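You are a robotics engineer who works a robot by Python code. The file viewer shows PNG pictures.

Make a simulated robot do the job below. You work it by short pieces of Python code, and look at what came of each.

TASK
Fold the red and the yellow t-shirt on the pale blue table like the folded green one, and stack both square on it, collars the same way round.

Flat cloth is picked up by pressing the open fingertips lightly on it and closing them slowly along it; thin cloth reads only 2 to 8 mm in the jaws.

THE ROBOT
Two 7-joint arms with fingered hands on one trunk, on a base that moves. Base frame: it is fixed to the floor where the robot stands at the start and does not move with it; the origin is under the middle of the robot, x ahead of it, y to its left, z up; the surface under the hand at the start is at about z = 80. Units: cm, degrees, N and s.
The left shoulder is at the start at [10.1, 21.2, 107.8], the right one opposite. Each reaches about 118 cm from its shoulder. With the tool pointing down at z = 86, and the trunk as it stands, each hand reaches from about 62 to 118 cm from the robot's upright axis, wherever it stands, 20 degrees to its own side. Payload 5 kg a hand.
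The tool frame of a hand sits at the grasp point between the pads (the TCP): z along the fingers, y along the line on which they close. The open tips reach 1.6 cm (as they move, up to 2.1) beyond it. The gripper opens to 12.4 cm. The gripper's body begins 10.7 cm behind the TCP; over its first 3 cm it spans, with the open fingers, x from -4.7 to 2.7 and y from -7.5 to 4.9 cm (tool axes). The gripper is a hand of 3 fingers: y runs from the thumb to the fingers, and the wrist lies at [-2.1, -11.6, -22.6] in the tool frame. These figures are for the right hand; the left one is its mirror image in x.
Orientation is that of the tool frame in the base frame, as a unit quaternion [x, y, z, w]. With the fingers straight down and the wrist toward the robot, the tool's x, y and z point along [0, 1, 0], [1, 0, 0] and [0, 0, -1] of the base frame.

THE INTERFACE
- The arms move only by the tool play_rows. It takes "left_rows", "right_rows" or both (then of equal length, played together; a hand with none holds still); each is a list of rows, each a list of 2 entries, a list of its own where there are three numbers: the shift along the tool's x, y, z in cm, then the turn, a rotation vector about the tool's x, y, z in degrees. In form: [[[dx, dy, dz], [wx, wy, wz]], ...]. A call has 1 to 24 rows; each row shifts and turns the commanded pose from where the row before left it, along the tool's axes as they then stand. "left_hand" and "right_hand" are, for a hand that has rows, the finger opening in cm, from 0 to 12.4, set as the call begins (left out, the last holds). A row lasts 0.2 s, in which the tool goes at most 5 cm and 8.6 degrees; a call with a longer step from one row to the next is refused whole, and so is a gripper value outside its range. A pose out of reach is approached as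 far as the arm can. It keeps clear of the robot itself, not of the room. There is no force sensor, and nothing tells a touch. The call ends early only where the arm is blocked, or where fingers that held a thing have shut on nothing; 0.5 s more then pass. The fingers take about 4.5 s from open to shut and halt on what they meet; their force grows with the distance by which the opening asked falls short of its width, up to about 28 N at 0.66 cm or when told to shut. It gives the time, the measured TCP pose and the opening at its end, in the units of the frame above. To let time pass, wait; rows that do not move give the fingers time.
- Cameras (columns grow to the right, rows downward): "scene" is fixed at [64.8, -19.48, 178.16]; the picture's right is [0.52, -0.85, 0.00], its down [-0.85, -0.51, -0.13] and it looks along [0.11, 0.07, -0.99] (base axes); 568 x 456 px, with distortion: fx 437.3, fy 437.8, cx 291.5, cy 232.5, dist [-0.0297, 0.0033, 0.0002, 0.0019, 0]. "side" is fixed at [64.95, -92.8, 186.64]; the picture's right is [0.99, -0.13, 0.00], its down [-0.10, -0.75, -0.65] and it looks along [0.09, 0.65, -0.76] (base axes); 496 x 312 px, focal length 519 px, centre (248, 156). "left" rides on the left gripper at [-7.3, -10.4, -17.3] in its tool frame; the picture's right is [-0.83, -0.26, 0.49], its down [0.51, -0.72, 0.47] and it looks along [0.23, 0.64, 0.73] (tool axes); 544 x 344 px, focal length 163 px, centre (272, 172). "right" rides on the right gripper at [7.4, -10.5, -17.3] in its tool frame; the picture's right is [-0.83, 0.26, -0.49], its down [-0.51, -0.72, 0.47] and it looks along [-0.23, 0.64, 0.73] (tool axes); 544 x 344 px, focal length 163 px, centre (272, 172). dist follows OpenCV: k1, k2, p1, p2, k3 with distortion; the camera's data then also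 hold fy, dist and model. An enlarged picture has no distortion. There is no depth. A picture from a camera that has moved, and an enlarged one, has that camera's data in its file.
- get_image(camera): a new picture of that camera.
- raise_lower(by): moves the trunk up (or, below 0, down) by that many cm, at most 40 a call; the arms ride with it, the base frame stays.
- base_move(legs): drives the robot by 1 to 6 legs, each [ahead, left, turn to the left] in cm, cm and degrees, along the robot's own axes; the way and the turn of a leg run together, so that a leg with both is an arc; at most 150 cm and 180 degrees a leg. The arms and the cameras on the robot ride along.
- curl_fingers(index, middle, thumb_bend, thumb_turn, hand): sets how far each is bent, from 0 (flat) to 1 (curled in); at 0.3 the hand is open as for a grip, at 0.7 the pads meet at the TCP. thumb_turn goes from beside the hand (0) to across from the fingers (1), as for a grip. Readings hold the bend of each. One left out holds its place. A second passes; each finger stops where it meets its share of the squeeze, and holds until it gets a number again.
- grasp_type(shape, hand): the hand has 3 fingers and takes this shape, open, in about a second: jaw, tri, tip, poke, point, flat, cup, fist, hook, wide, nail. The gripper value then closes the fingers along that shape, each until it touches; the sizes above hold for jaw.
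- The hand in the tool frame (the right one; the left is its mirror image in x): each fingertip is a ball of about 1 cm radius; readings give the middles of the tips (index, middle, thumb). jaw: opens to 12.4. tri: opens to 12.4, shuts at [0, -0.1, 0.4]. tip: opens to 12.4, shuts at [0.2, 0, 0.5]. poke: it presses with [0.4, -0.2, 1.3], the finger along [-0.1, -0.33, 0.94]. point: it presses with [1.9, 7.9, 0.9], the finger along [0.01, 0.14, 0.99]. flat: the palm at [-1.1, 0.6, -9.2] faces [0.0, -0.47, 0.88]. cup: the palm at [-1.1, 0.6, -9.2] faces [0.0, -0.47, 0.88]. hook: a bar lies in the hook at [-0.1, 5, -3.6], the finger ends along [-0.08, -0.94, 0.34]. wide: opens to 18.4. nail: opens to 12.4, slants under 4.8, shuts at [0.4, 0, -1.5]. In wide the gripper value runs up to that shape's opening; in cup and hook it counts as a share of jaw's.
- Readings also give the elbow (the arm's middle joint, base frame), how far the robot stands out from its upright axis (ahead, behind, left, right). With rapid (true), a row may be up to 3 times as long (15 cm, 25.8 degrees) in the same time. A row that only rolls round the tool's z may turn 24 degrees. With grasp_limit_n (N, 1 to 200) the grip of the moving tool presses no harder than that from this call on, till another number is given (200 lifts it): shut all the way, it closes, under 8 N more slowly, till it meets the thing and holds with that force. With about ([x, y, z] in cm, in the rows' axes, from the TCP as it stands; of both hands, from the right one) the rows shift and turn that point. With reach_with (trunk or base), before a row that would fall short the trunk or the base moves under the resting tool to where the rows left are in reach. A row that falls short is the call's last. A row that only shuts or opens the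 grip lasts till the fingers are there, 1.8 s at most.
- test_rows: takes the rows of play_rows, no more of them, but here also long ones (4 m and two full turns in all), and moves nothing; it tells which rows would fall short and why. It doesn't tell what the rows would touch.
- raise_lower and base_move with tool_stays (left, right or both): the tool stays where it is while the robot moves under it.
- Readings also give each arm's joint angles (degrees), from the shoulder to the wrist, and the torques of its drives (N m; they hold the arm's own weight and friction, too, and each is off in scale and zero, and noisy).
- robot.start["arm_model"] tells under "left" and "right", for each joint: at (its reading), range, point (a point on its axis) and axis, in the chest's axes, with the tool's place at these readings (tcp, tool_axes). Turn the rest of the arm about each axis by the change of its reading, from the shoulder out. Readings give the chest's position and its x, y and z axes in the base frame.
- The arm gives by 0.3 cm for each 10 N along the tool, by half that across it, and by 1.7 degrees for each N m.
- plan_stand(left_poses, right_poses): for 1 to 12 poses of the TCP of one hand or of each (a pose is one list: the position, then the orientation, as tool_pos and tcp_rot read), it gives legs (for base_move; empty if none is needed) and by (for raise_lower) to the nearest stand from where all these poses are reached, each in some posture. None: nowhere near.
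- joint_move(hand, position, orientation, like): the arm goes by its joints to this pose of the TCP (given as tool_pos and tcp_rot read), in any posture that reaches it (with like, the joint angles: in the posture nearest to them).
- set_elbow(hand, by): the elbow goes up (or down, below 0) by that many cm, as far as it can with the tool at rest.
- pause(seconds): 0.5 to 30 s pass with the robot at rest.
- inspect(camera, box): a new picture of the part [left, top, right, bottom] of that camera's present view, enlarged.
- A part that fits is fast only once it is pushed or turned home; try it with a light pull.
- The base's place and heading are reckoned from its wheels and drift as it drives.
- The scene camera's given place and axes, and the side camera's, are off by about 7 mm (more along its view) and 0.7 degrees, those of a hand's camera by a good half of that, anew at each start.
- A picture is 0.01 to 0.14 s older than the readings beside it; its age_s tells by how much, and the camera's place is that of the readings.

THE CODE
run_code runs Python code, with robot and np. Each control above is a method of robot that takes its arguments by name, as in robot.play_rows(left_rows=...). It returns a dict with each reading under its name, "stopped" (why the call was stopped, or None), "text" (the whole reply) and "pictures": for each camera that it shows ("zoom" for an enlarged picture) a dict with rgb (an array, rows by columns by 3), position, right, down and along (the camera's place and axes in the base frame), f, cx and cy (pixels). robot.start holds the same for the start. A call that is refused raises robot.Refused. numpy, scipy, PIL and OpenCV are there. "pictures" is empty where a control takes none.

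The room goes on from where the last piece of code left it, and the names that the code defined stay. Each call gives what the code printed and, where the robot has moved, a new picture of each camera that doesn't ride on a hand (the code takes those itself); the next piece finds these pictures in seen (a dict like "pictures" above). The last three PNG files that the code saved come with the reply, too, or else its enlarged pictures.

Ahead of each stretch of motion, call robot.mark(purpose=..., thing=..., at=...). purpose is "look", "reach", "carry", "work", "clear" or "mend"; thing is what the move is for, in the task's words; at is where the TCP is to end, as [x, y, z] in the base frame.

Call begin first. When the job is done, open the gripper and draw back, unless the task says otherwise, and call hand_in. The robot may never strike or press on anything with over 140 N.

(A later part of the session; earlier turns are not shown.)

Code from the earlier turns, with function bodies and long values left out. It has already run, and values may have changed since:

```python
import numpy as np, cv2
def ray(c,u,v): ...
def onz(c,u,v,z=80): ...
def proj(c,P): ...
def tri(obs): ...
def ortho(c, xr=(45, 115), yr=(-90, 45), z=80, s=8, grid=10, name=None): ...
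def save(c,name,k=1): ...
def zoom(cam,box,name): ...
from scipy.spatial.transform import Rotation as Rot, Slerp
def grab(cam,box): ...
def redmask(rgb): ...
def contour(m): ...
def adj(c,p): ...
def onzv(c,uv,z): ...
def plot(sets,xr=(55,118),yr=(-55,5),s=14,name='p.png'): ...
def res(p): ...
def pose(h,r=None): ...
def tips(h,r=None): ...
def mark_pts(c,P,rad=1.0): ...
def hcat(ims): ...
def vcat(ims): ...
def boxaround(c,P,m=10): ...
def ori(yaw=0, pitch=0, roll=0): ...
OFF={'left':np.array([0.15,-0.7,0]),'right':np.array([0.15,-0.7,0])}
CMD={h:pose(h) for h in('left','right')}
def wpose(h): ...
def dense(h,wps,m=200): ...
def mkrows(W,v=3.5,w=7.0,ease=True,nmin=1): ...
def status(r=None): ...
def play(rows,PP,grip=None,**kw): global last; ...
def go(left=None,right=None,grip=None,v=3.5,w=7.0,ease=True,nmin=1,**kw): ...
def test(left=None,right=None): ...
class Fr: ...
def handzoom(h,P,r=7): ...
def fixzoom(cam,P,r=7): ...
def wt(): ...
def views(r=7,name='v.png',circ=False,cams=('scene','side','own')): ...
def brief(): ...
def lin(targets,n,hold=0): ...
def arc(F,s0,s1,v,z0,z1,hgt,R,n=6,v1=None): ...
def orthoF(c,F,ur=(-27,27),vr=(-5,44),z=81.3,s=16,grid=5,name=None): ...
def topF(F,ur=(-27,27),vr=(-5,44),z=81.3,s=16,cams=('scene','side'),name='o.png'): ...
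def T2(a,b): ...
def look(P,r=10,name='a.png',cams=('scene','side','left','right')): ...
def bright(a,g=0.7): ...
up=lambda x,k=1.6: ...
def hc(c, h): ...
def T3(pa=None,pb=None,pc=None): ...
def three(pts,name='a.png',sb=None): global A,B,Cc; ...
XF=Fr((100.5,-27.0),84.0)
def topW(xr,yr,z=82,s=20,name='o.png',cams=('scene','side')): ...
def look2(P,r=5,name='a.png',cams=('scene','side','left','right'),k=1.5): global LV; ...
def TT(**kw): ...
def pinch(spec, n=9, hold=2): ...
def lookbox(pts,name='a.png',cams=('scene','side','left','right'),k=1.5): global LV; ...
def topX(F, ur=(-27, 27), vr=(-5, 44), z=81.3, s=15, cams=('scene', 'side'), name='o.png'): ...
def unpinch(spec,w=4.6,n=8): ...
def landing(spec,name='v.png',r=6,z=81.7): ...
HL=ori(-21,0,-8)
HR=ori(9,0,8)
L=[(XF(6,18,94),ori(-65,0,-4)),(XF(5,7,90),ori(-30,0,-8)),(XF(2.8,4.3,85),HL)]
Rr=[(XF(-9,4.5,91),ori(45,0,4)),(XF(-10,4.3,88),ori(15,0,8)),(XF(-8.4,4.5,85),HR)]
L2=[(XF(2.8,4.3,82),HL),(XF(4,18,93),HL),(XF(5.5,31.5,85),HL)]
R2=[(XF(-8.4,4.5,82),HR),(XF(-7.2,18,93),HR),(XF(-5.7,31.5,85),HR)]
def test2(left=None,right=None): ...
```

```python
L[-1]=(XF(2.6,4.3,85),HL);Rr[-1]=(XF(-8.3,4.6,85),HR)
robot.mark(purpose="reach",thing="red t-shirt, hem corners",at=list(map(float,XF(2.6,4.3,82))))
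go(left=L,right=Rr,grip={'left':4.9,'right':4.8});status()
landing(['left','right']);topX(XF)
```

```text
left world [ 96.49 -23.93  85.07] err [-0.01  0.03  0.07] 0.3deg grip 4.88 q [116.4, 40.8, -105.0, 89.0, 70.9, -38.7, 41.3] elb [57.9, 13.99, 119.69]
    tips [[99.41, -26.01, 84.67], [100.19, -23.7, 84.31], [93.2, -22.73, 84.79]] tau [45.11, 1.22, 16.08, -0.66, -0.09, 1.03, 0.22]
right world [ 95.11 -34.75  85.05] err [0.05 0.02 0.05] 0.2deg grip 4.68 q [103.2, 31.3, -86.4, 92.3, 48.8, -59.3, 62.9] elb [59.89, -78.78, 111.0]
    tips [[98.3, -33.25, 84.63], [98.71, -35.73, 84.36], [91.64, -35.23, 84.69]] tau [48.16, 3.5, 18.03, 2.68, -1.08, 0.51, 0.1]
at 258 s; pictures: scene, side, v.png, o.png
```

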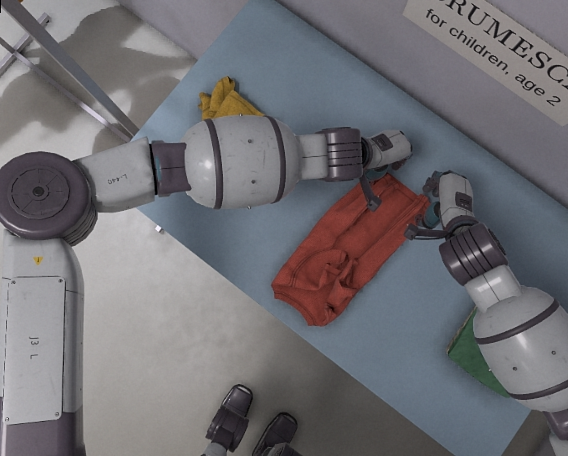

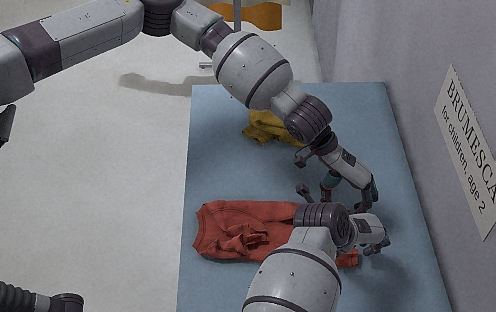

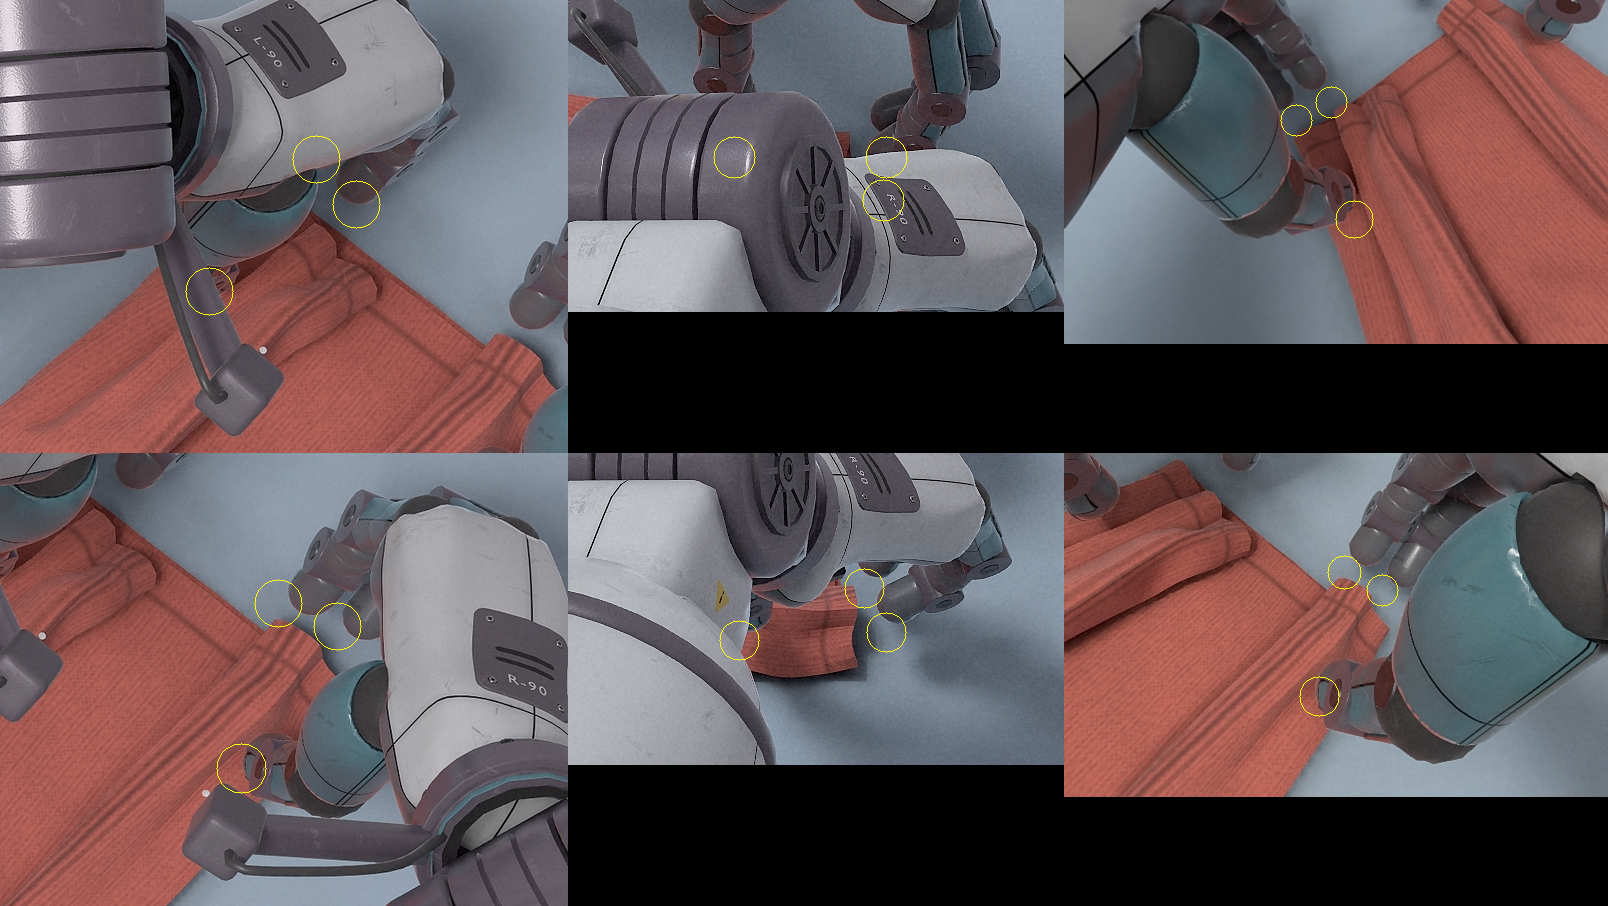

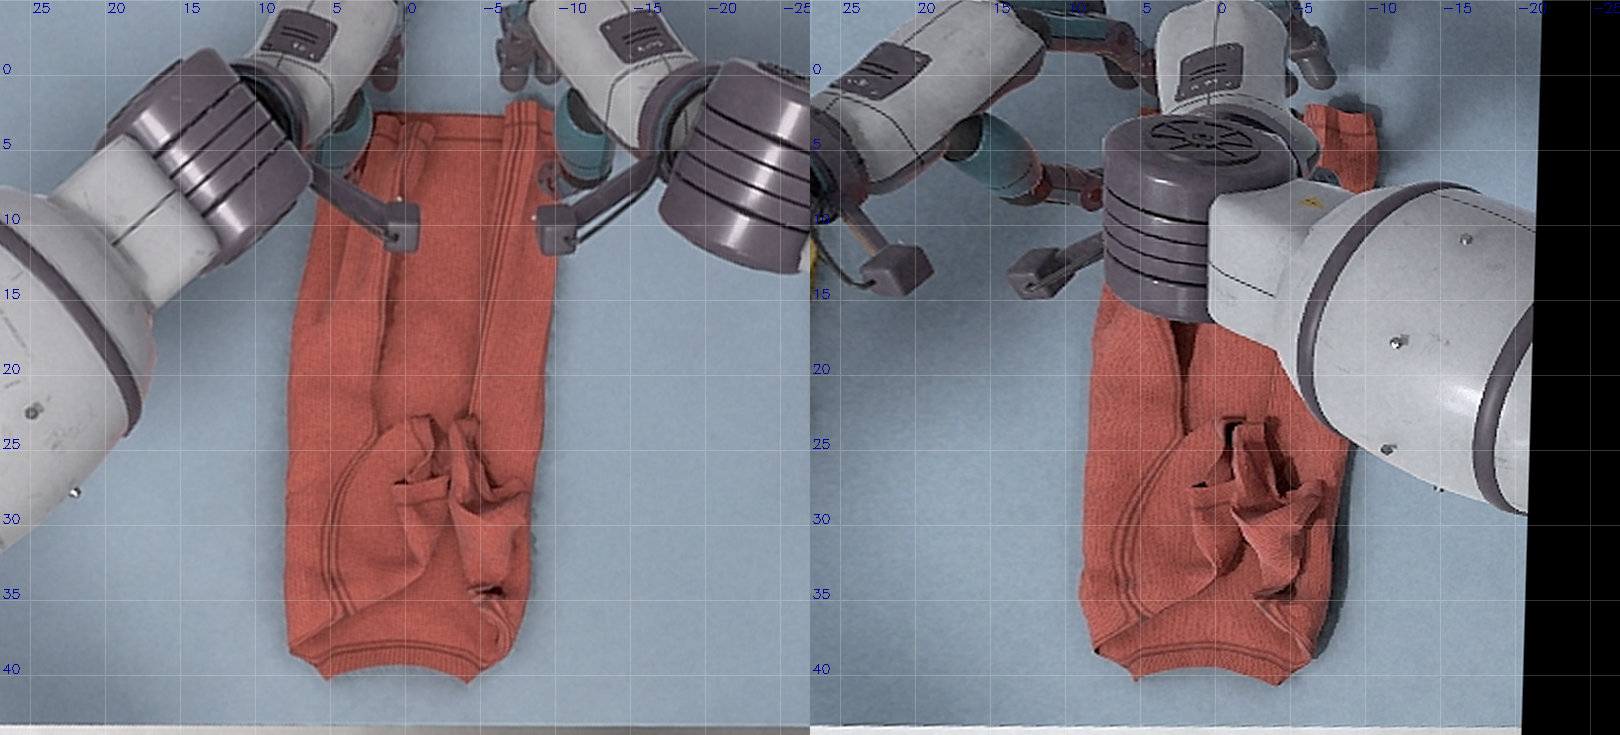

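```python
HL2=ori(-21,-3,-8);HR2=ori(9,-3,8)
go(left=[(XF(2.5,4.1,82.25),HL2)],right=[(XF(-8.1,4.2,81.95),HR2)],v=2.0);brief()
pinch({'left':(-2.2,-0.1),'right':(-2.2,-0.1)},n=10)
views(r=7,cams=('scene','own','other'))
```

```text
l z 82.25 err [-0.    0.01  0.31] rot [-0.3  0.2 -0.2] g 5.0 [[-0.85, 3.47, 0.51], [1.55, 3.37, 0.43], [0.0, -3.5, 0.29]] [42.37, 1.58, 12.49, -0.01, 0.24, 0.27, 0.22]
r z 81.95 err [-0.06 -0.05  0.11] rot [-0.2 -0.3 -0. ] g 4.72 [[0.91, 3.39, 0.55], [-1.61, 3.4, 0.47], [0.02, -3.5, 0.37]] [46.96, 4.02, 16.82, 3.62, -0.85, 0.36, 0.18]
l z 82.15 err [ 0.02 -0.05  0.39] rot [-0.2  0.2 -0.2] g 0.0 [[-0.94, 0.44, 0.58], [1.46, 0.65, 0.47], [-0.04, -1.72, 0.48]] [40.0, 1.89, 11.58, -0.72, 0.16, -0.09, 0.02]
r z 81.85 err [-0.   -0.02  0.13] rot [-0.1 -0.2  0. ] g 0.0 [[0.69, 0.6, 0.58], [-1.72, 0.4, 0.38], [0.11, -1.33, 0.37]] [45.67, 3.79, 17.86, 2.94, -1.12, 0.19, 0.1]
at 263 s; pictures: scene, side, v.png
```

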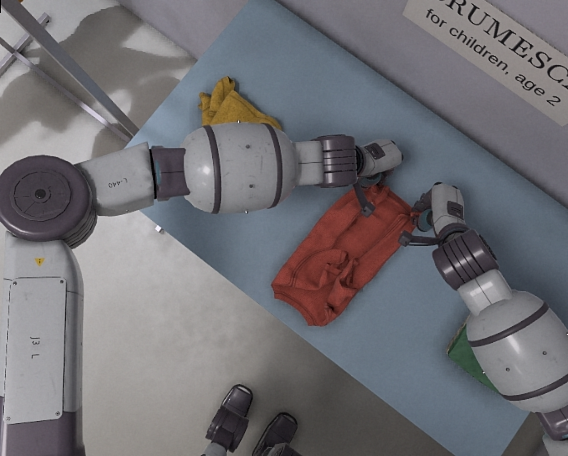

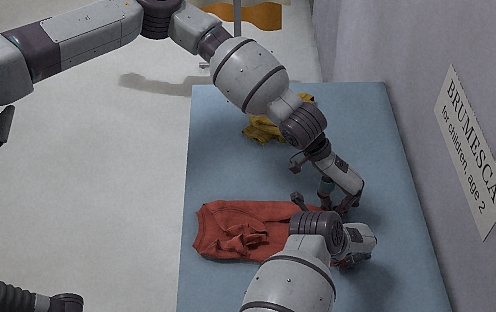

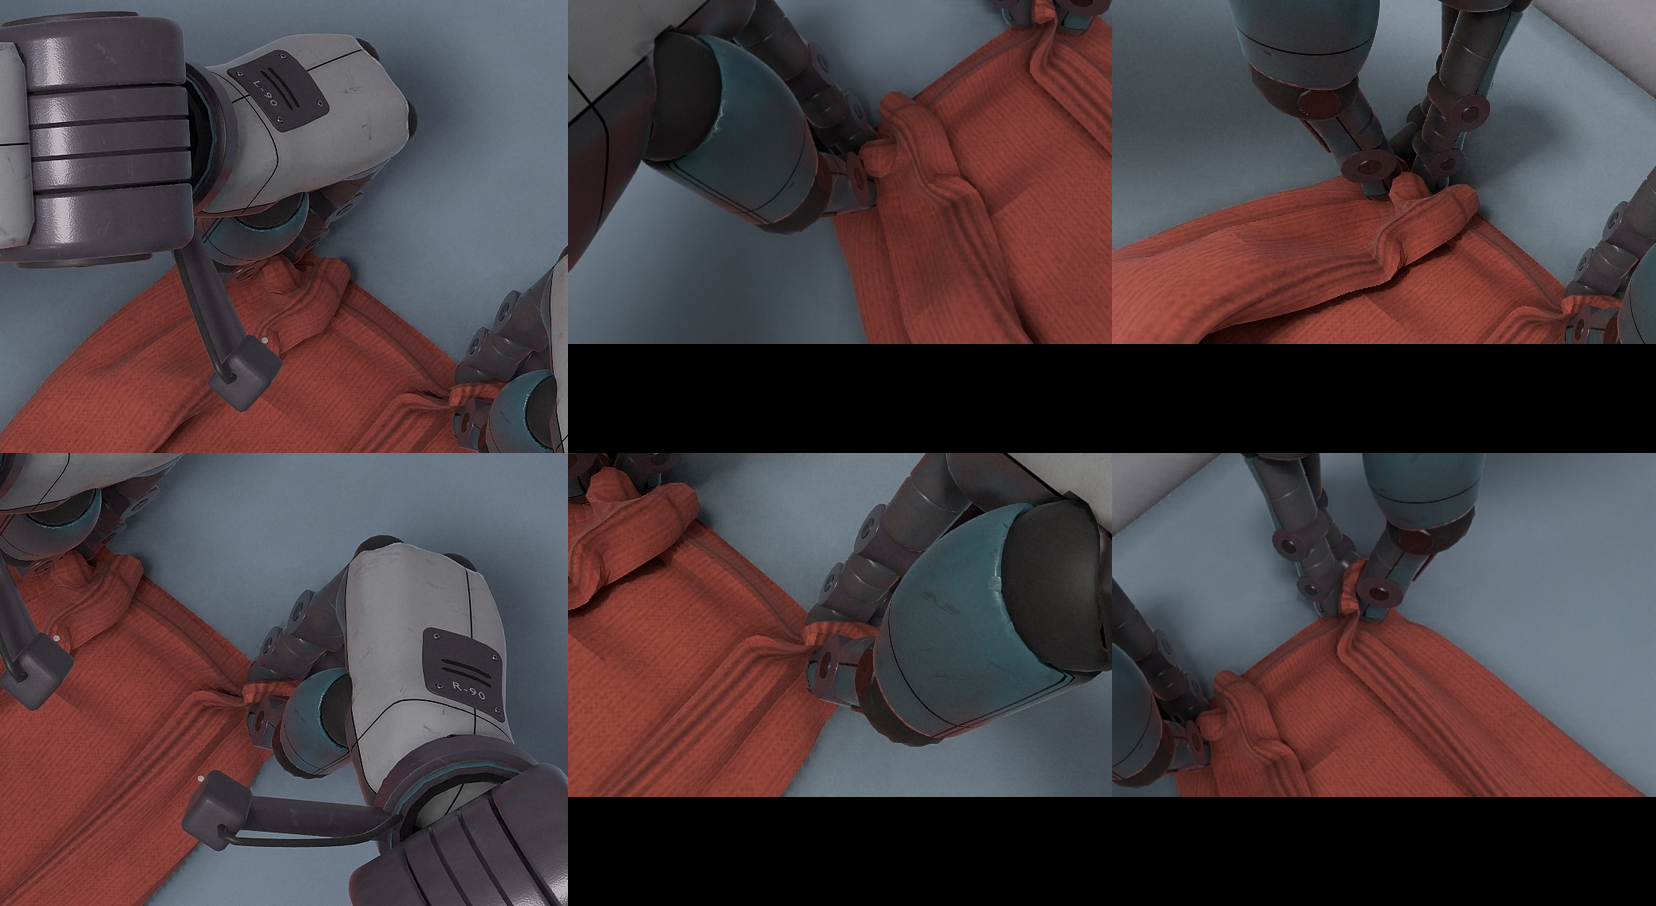

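```python
pl=XF.inv(wpose('left')[0]);pr=XF.inv(wpose('right')[0]);print(pl,pr)
def arcv(F,u0,u1,v0,v1,z0,z1,hgt,R,n=6):
    out=[]
    for i in range(1,n+1):
        a=np.pi*i/n;k=(1-np.cos(a))/2
        out.append((F(u0+(u1-u0)*k,v0+(v1-v0)*k,z0+(z1-z0)*k+hgt*np.sin(a)),R(k) if callable(R) else R))
    return out
L=arcv(XF,pl[0],5.7,pl[1],30.0,82.15,86.5,7.8,HL2)
Rr=arcv(XF,pr[0],-6.0,pr[1],30.0,81.85,86.5,7.9,HR2)
robot.mark(purpose="work",thing="red t-shirt, fold hem up to the shoulders",at=list(map(float,XF(5.7,30,86.5))))
go(left=L,right=Rr,v=2.8);status()
topX(XF);lookbox([XF(u,v,z) for u in(-10,9) for v in(17,41) for z in(81,86)])
```

```text
[3.0694019  6.22503682] [-8.6694019   6.32503682]
left world [ 71.19 -18.2   86.58] err [-0.07 -0.    0.08] 0.4deg grip 0.0 q [117.7, 64.3, -107.4, 128.2, 52.9, -49.0, 60.0] elb [43.4, 27.1, 120.62]
    tips [[71.22, -19.29, 86.11], [72.06, -17.08, 85.87], [69.88, -17.67, 86.19]] tau [31.16, 0.57, 13.9, 1.7, -0.26, 0.52, 0.19]
right world [ 70.04 -29.75  86.61] err [0.   0.08 0.11] 0.2deg grip 0.0 q [101.3, 34.8, -89.7, 126.5, 39.9, -79.8, 87.7] elb [58.08, -81.4, 109.81]
    tips [[70.42, -28.67, 86.12], [70.54, -31.23, 85.99], [68.82, -29.82, 86.31]] tau [37.05, 3.5, 16.16, 3.87, -1.5, -0.05, 0.17]
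at 269 s; pictures: scene, side, o.png, a.png
```

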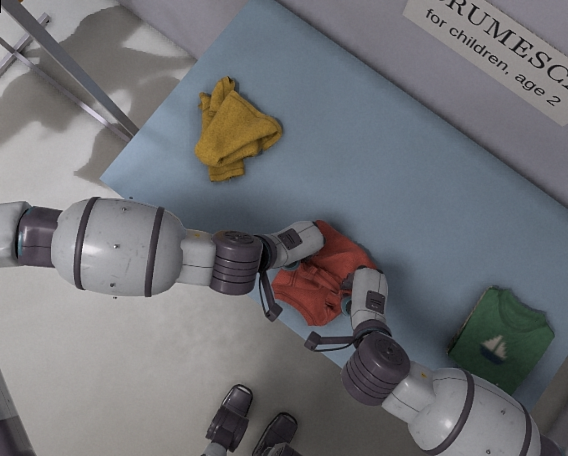

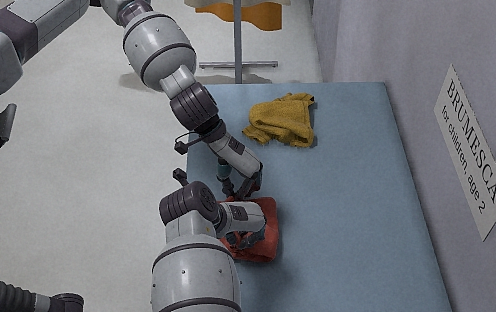

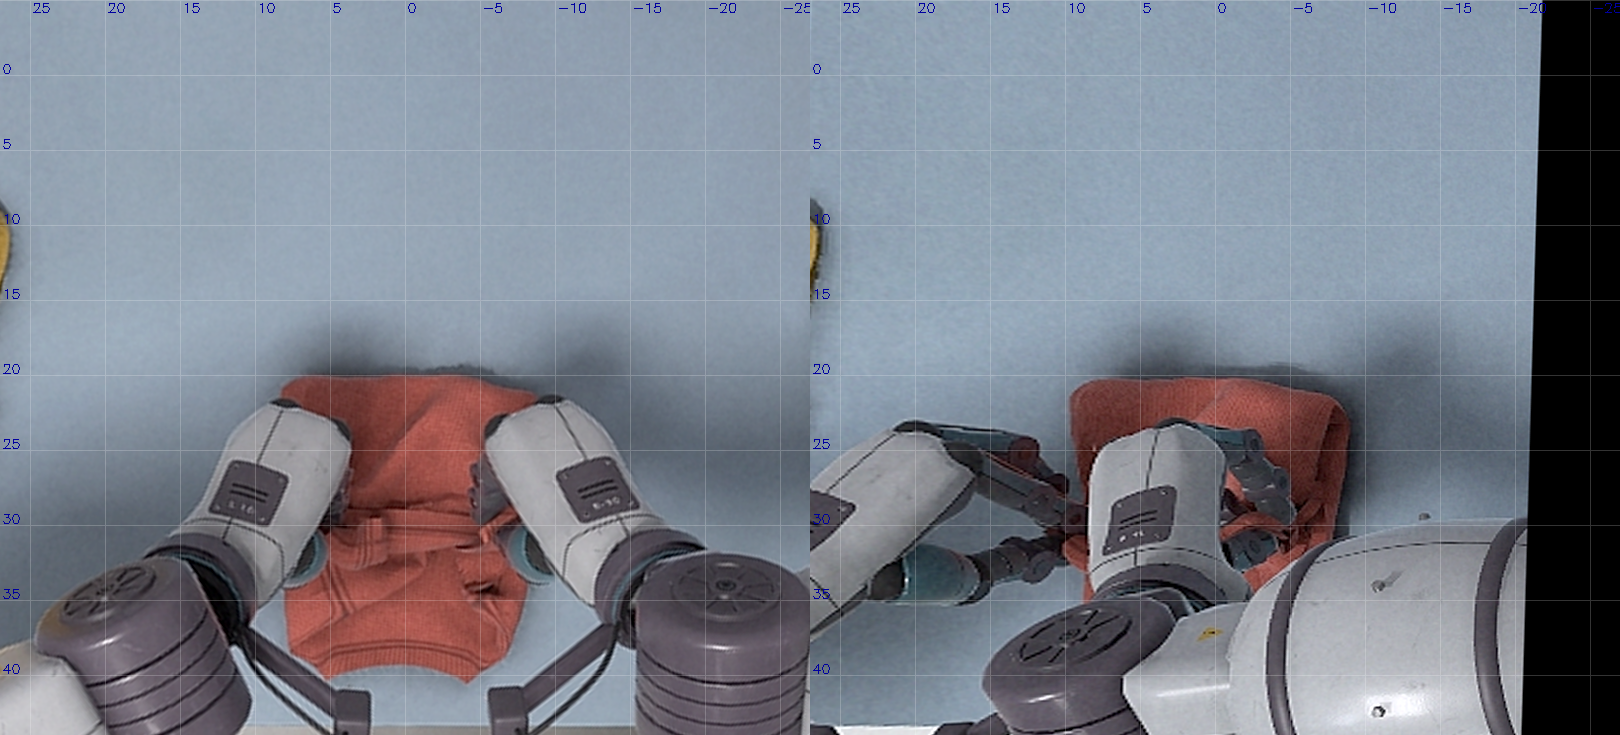

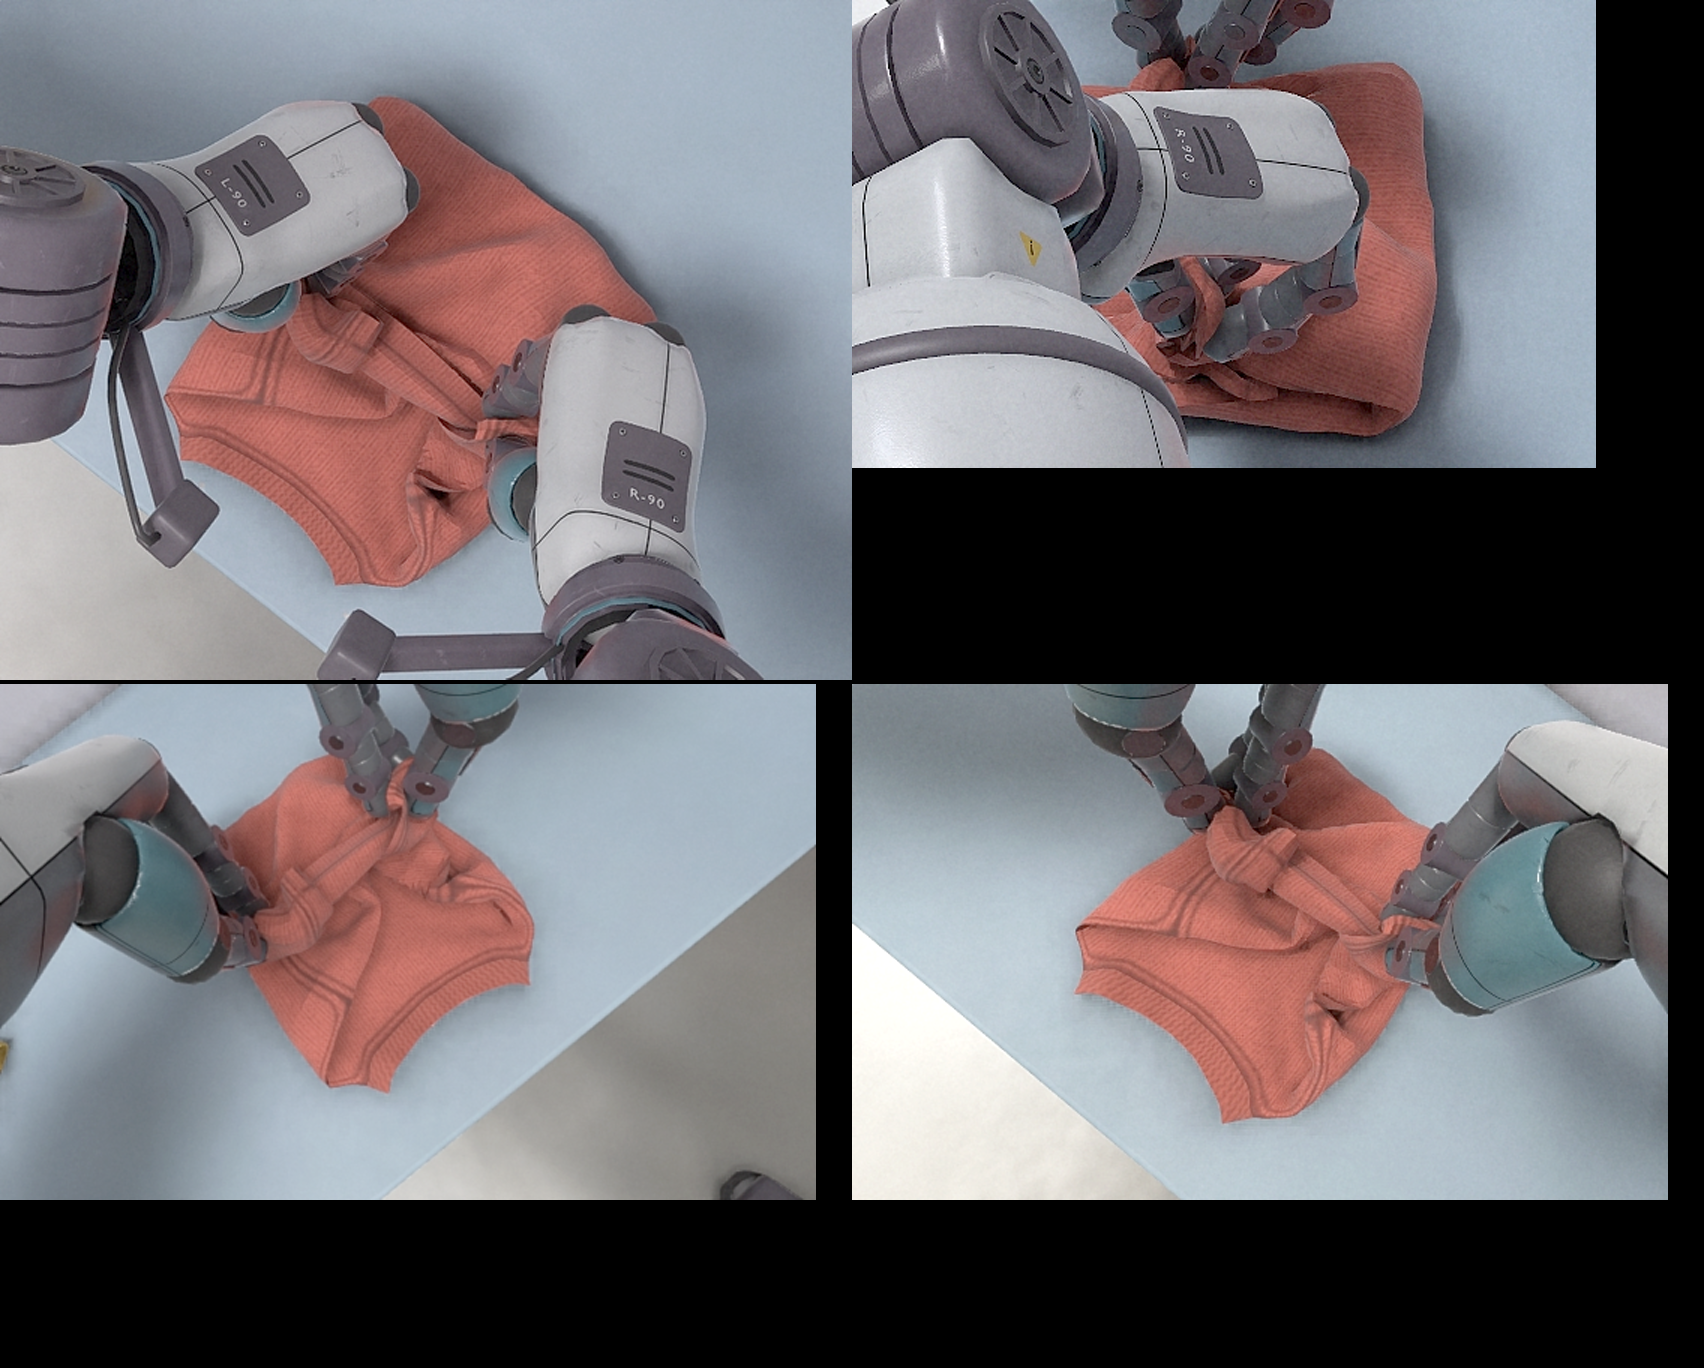

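```python
go(left=[(XF(5.6,32.1,85.0),HL2)],right=[(XF(-5.9,31.0,85.2),HR2)],v=1.5);brief()
unpinch({'left':(-1.2,0.2),'right':(-1.2,0.3)},w=3.6,n=7)
lookbox([XF(u,v,z) for u in(-10,9) for v in(17,41) for z in(81,86)]);topX(XF,vr=(10,46),ur=(-20,20),z=82.5,s=20)
```

```text
l z 85.00 err [-0.03 -0.12  0.14] rot [-0.1  0.4 -0.2] g 0.0 [[-0.94, 0.44, 0.58], [1.44, 0.45, 0.5], [0.09, -1.39, 0.45]] [29.47, 1.2, 12.6, 2.52, -0.19, 0.58, 0.19]
r z 85.20 err [0.03 0.01 0.08] rot [ 0.2 -0.   0. ] g 0.0 [[0.93, 0.57, 0.59], [-1.61, 0.3, 0.38], [0.07, -1.2, 0.38]] [37.66, 4.06, 15.53, 3.56, -1.43, -0.07, 0.12]
at 271 s; pictures: scene, side, a.png, o.png
```

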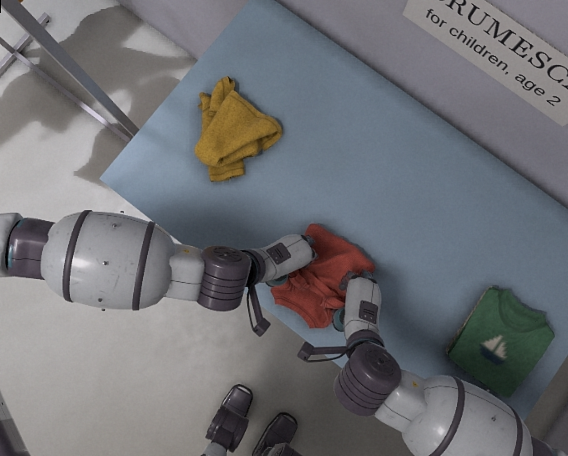

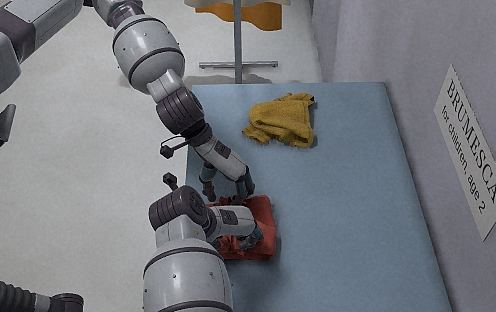

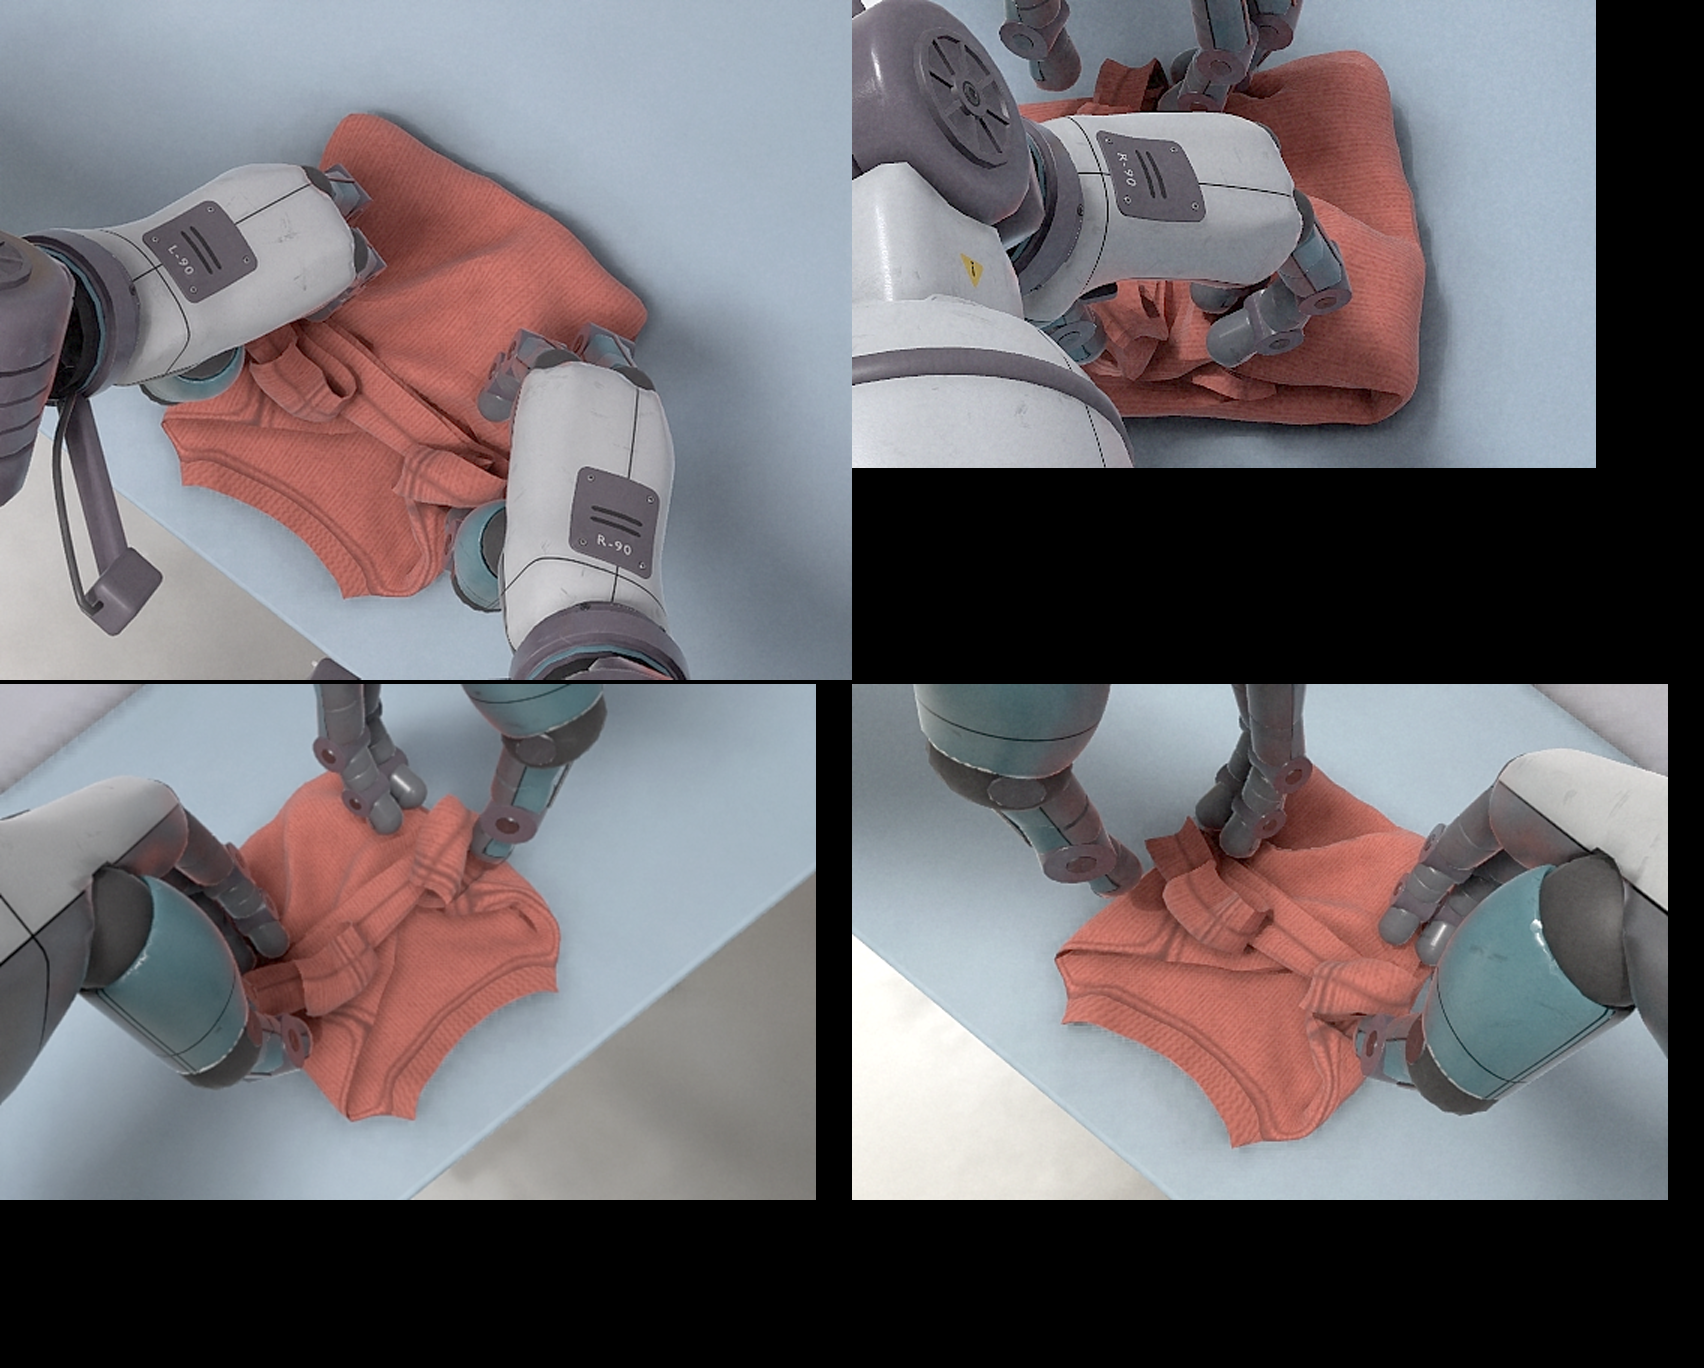

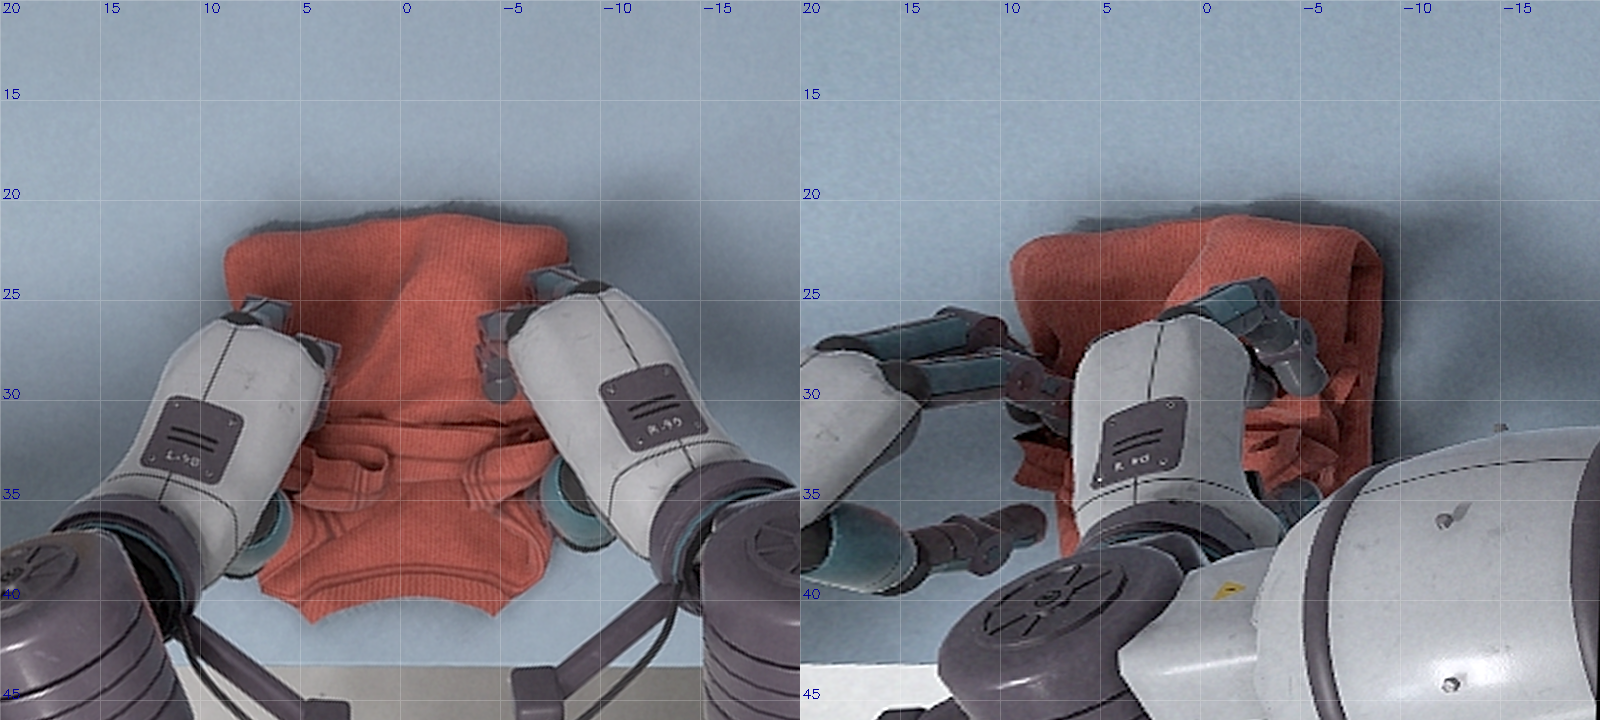

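```python
pl=XF.inv(wpose('left')[0]);pr=XF.inv(wpose('right')[0]);print(pl,pr)
robot.mark(purpose="work",thing="red t-shirt, smooth the hem end",at=list(map(float,XF(5.2,37.5,85.5))))
go(left=[(XF(5.3,37.0,85.5),HL2)],right=[(XF(-5.8,36.2,85.8),HR2)],v=1.3);brief()
lookbox([XF(u,v,z) for u in(-10,9) for v in(19,43) for z in(81,86)]);topX(XF,vr=(10,46),ur=(-20,20),z=82.5,s=20)
```

```text
[ 5.91058285 33.25911099] [-6.21058285 32.15911099]
l z 85.50 err [-0.03 -0.06  0.08] rot [-0.1  0.4 -0.2] g 3.52 [[-0.77, 2.69, 0.49], [1.52, 2.71, 0.52], [-0.03, -2.84, 0.41]] [26.43, 1.48, 11.83, 3.77, -0.31, 0.46, 0.2]
r z 85.80 err [ 0.04 -0.03  0.03] rot [ 0.  -0.   0.2] g 3.68 [[0.77, 2.78, 0.53], [-1.51, 2.86, 0.4], [0.0, -2.9, 0.33]] [35.73, 3.65, 14.59, 4.21, -1.46, 0.02, 0.11]
at 273 s; pictures: scene, side, a.png, o.png
```

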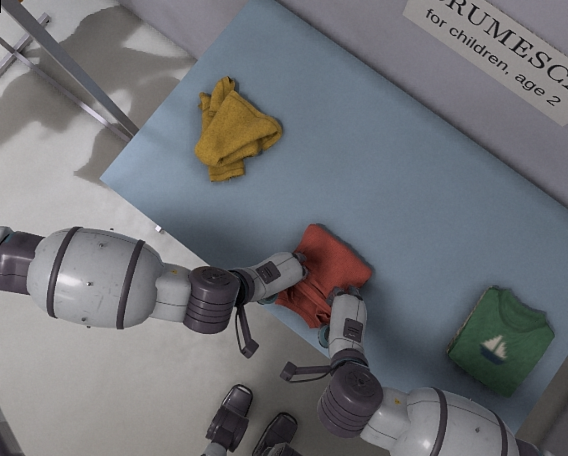

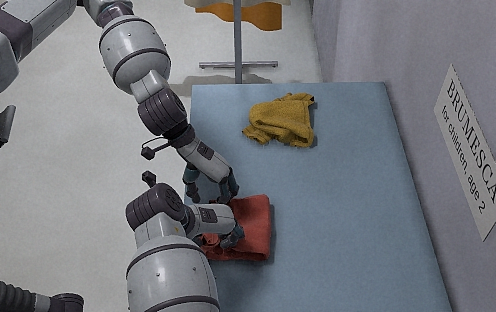

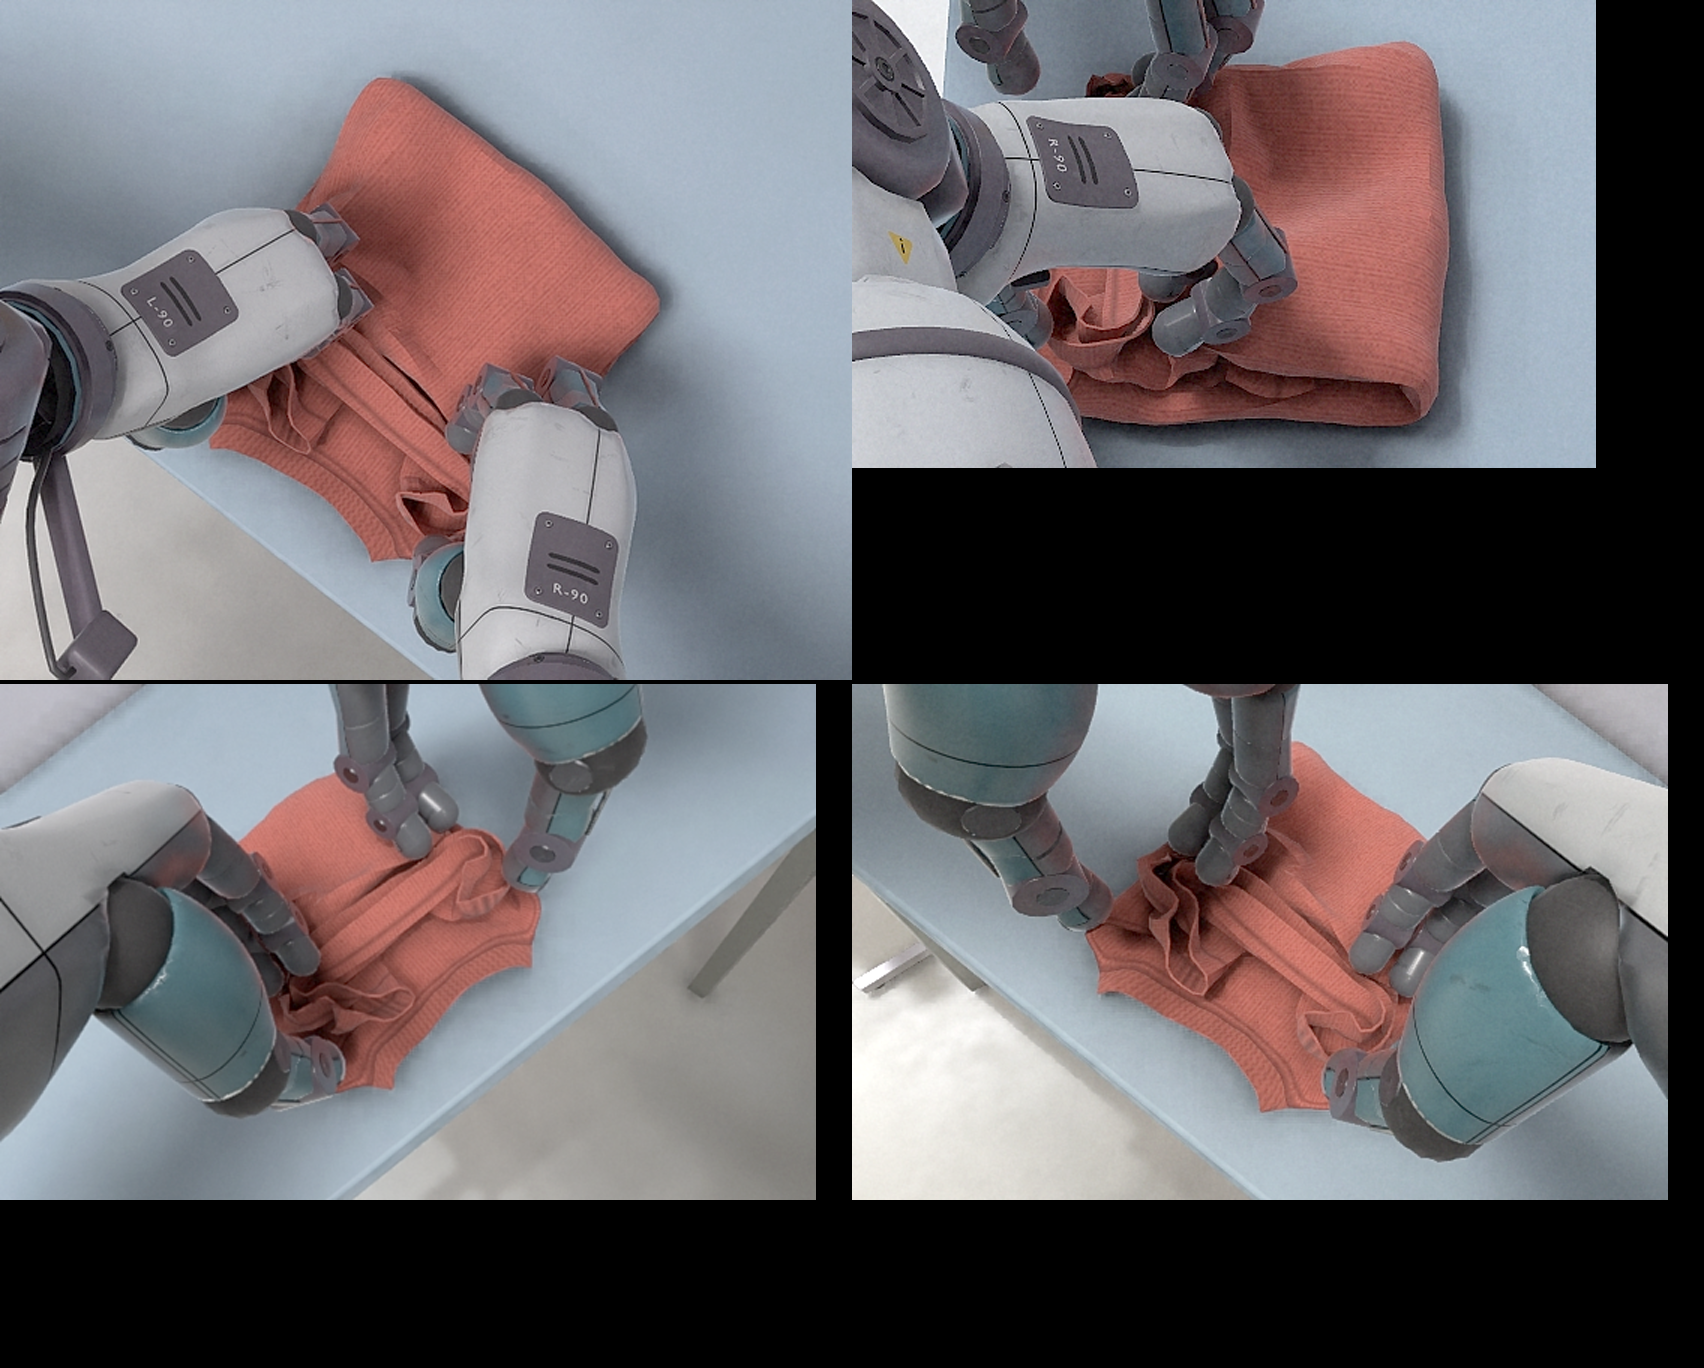

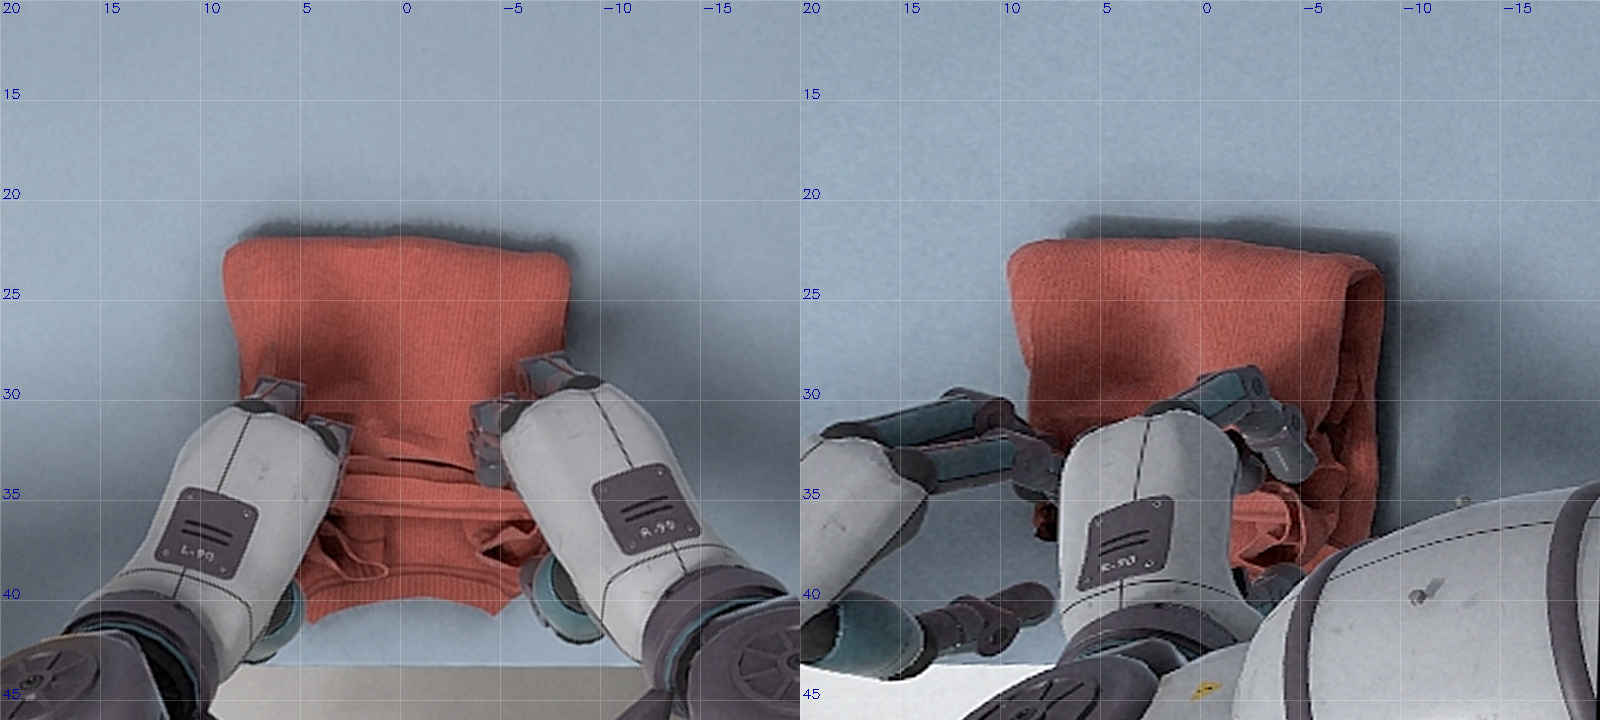

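```python
go(left=[(XF(4.9,38.4,86.3),HL2),(XF(4.7,39.6,86.0),HL2),(XF(4.7,39.7,83.9),HL2)],right=[(XF(-5.7,37.8,86.6),HR2),(XF(-5.6,39.2,86.3),HR2),(XF(-5.6,39.3,83.9),HR2)],v=1.5);brief()
robot.mark(purpose="reach",thing="red t-shirt, crease corners",at=list(map(float,XF(6,23.5,84))))
go(left=[(XF(5.2,39.2,88.5),HL2),(XF(7.5,33,92),HL2)],right=[(XF(-6.0,38.8,88.5),HR2),(XF(-7.5,33,92),HR2)],v=3)
lookbox([XF(u,v,z) for u in(-10,9) for v in(19,43) for z in(81,86)]);topX(XF,vr=(10,46),ur=(-20,20),z=82.5,s=20)
```

```text
l z 83.90 err [-0.07 -0.11  0.11] rot [-0.1  0.3 -0.2] g 3.52 [[-0.77, 2.69, 0.49], [1.52, 2.71, 0.52], [-0.03, -2.84, 0.41]] [25.35, 2.57, 11.02, 4.18, -0.47, 0.46, 0.24]
r z 83.90 err [0.03 0.02 0.08] rot [ 0.2 -0.   0.2] g 3.68 [[0.77, 2.78, 0.53], [-1.51, 2.86, 0.4], [0.0, -2.9, 0.33]] [33.89, 4.1, 13.72, 5.41, -1.7, -0.24, 0.15]
at 276 s; pictures: scene, side, a.png, o.png
```

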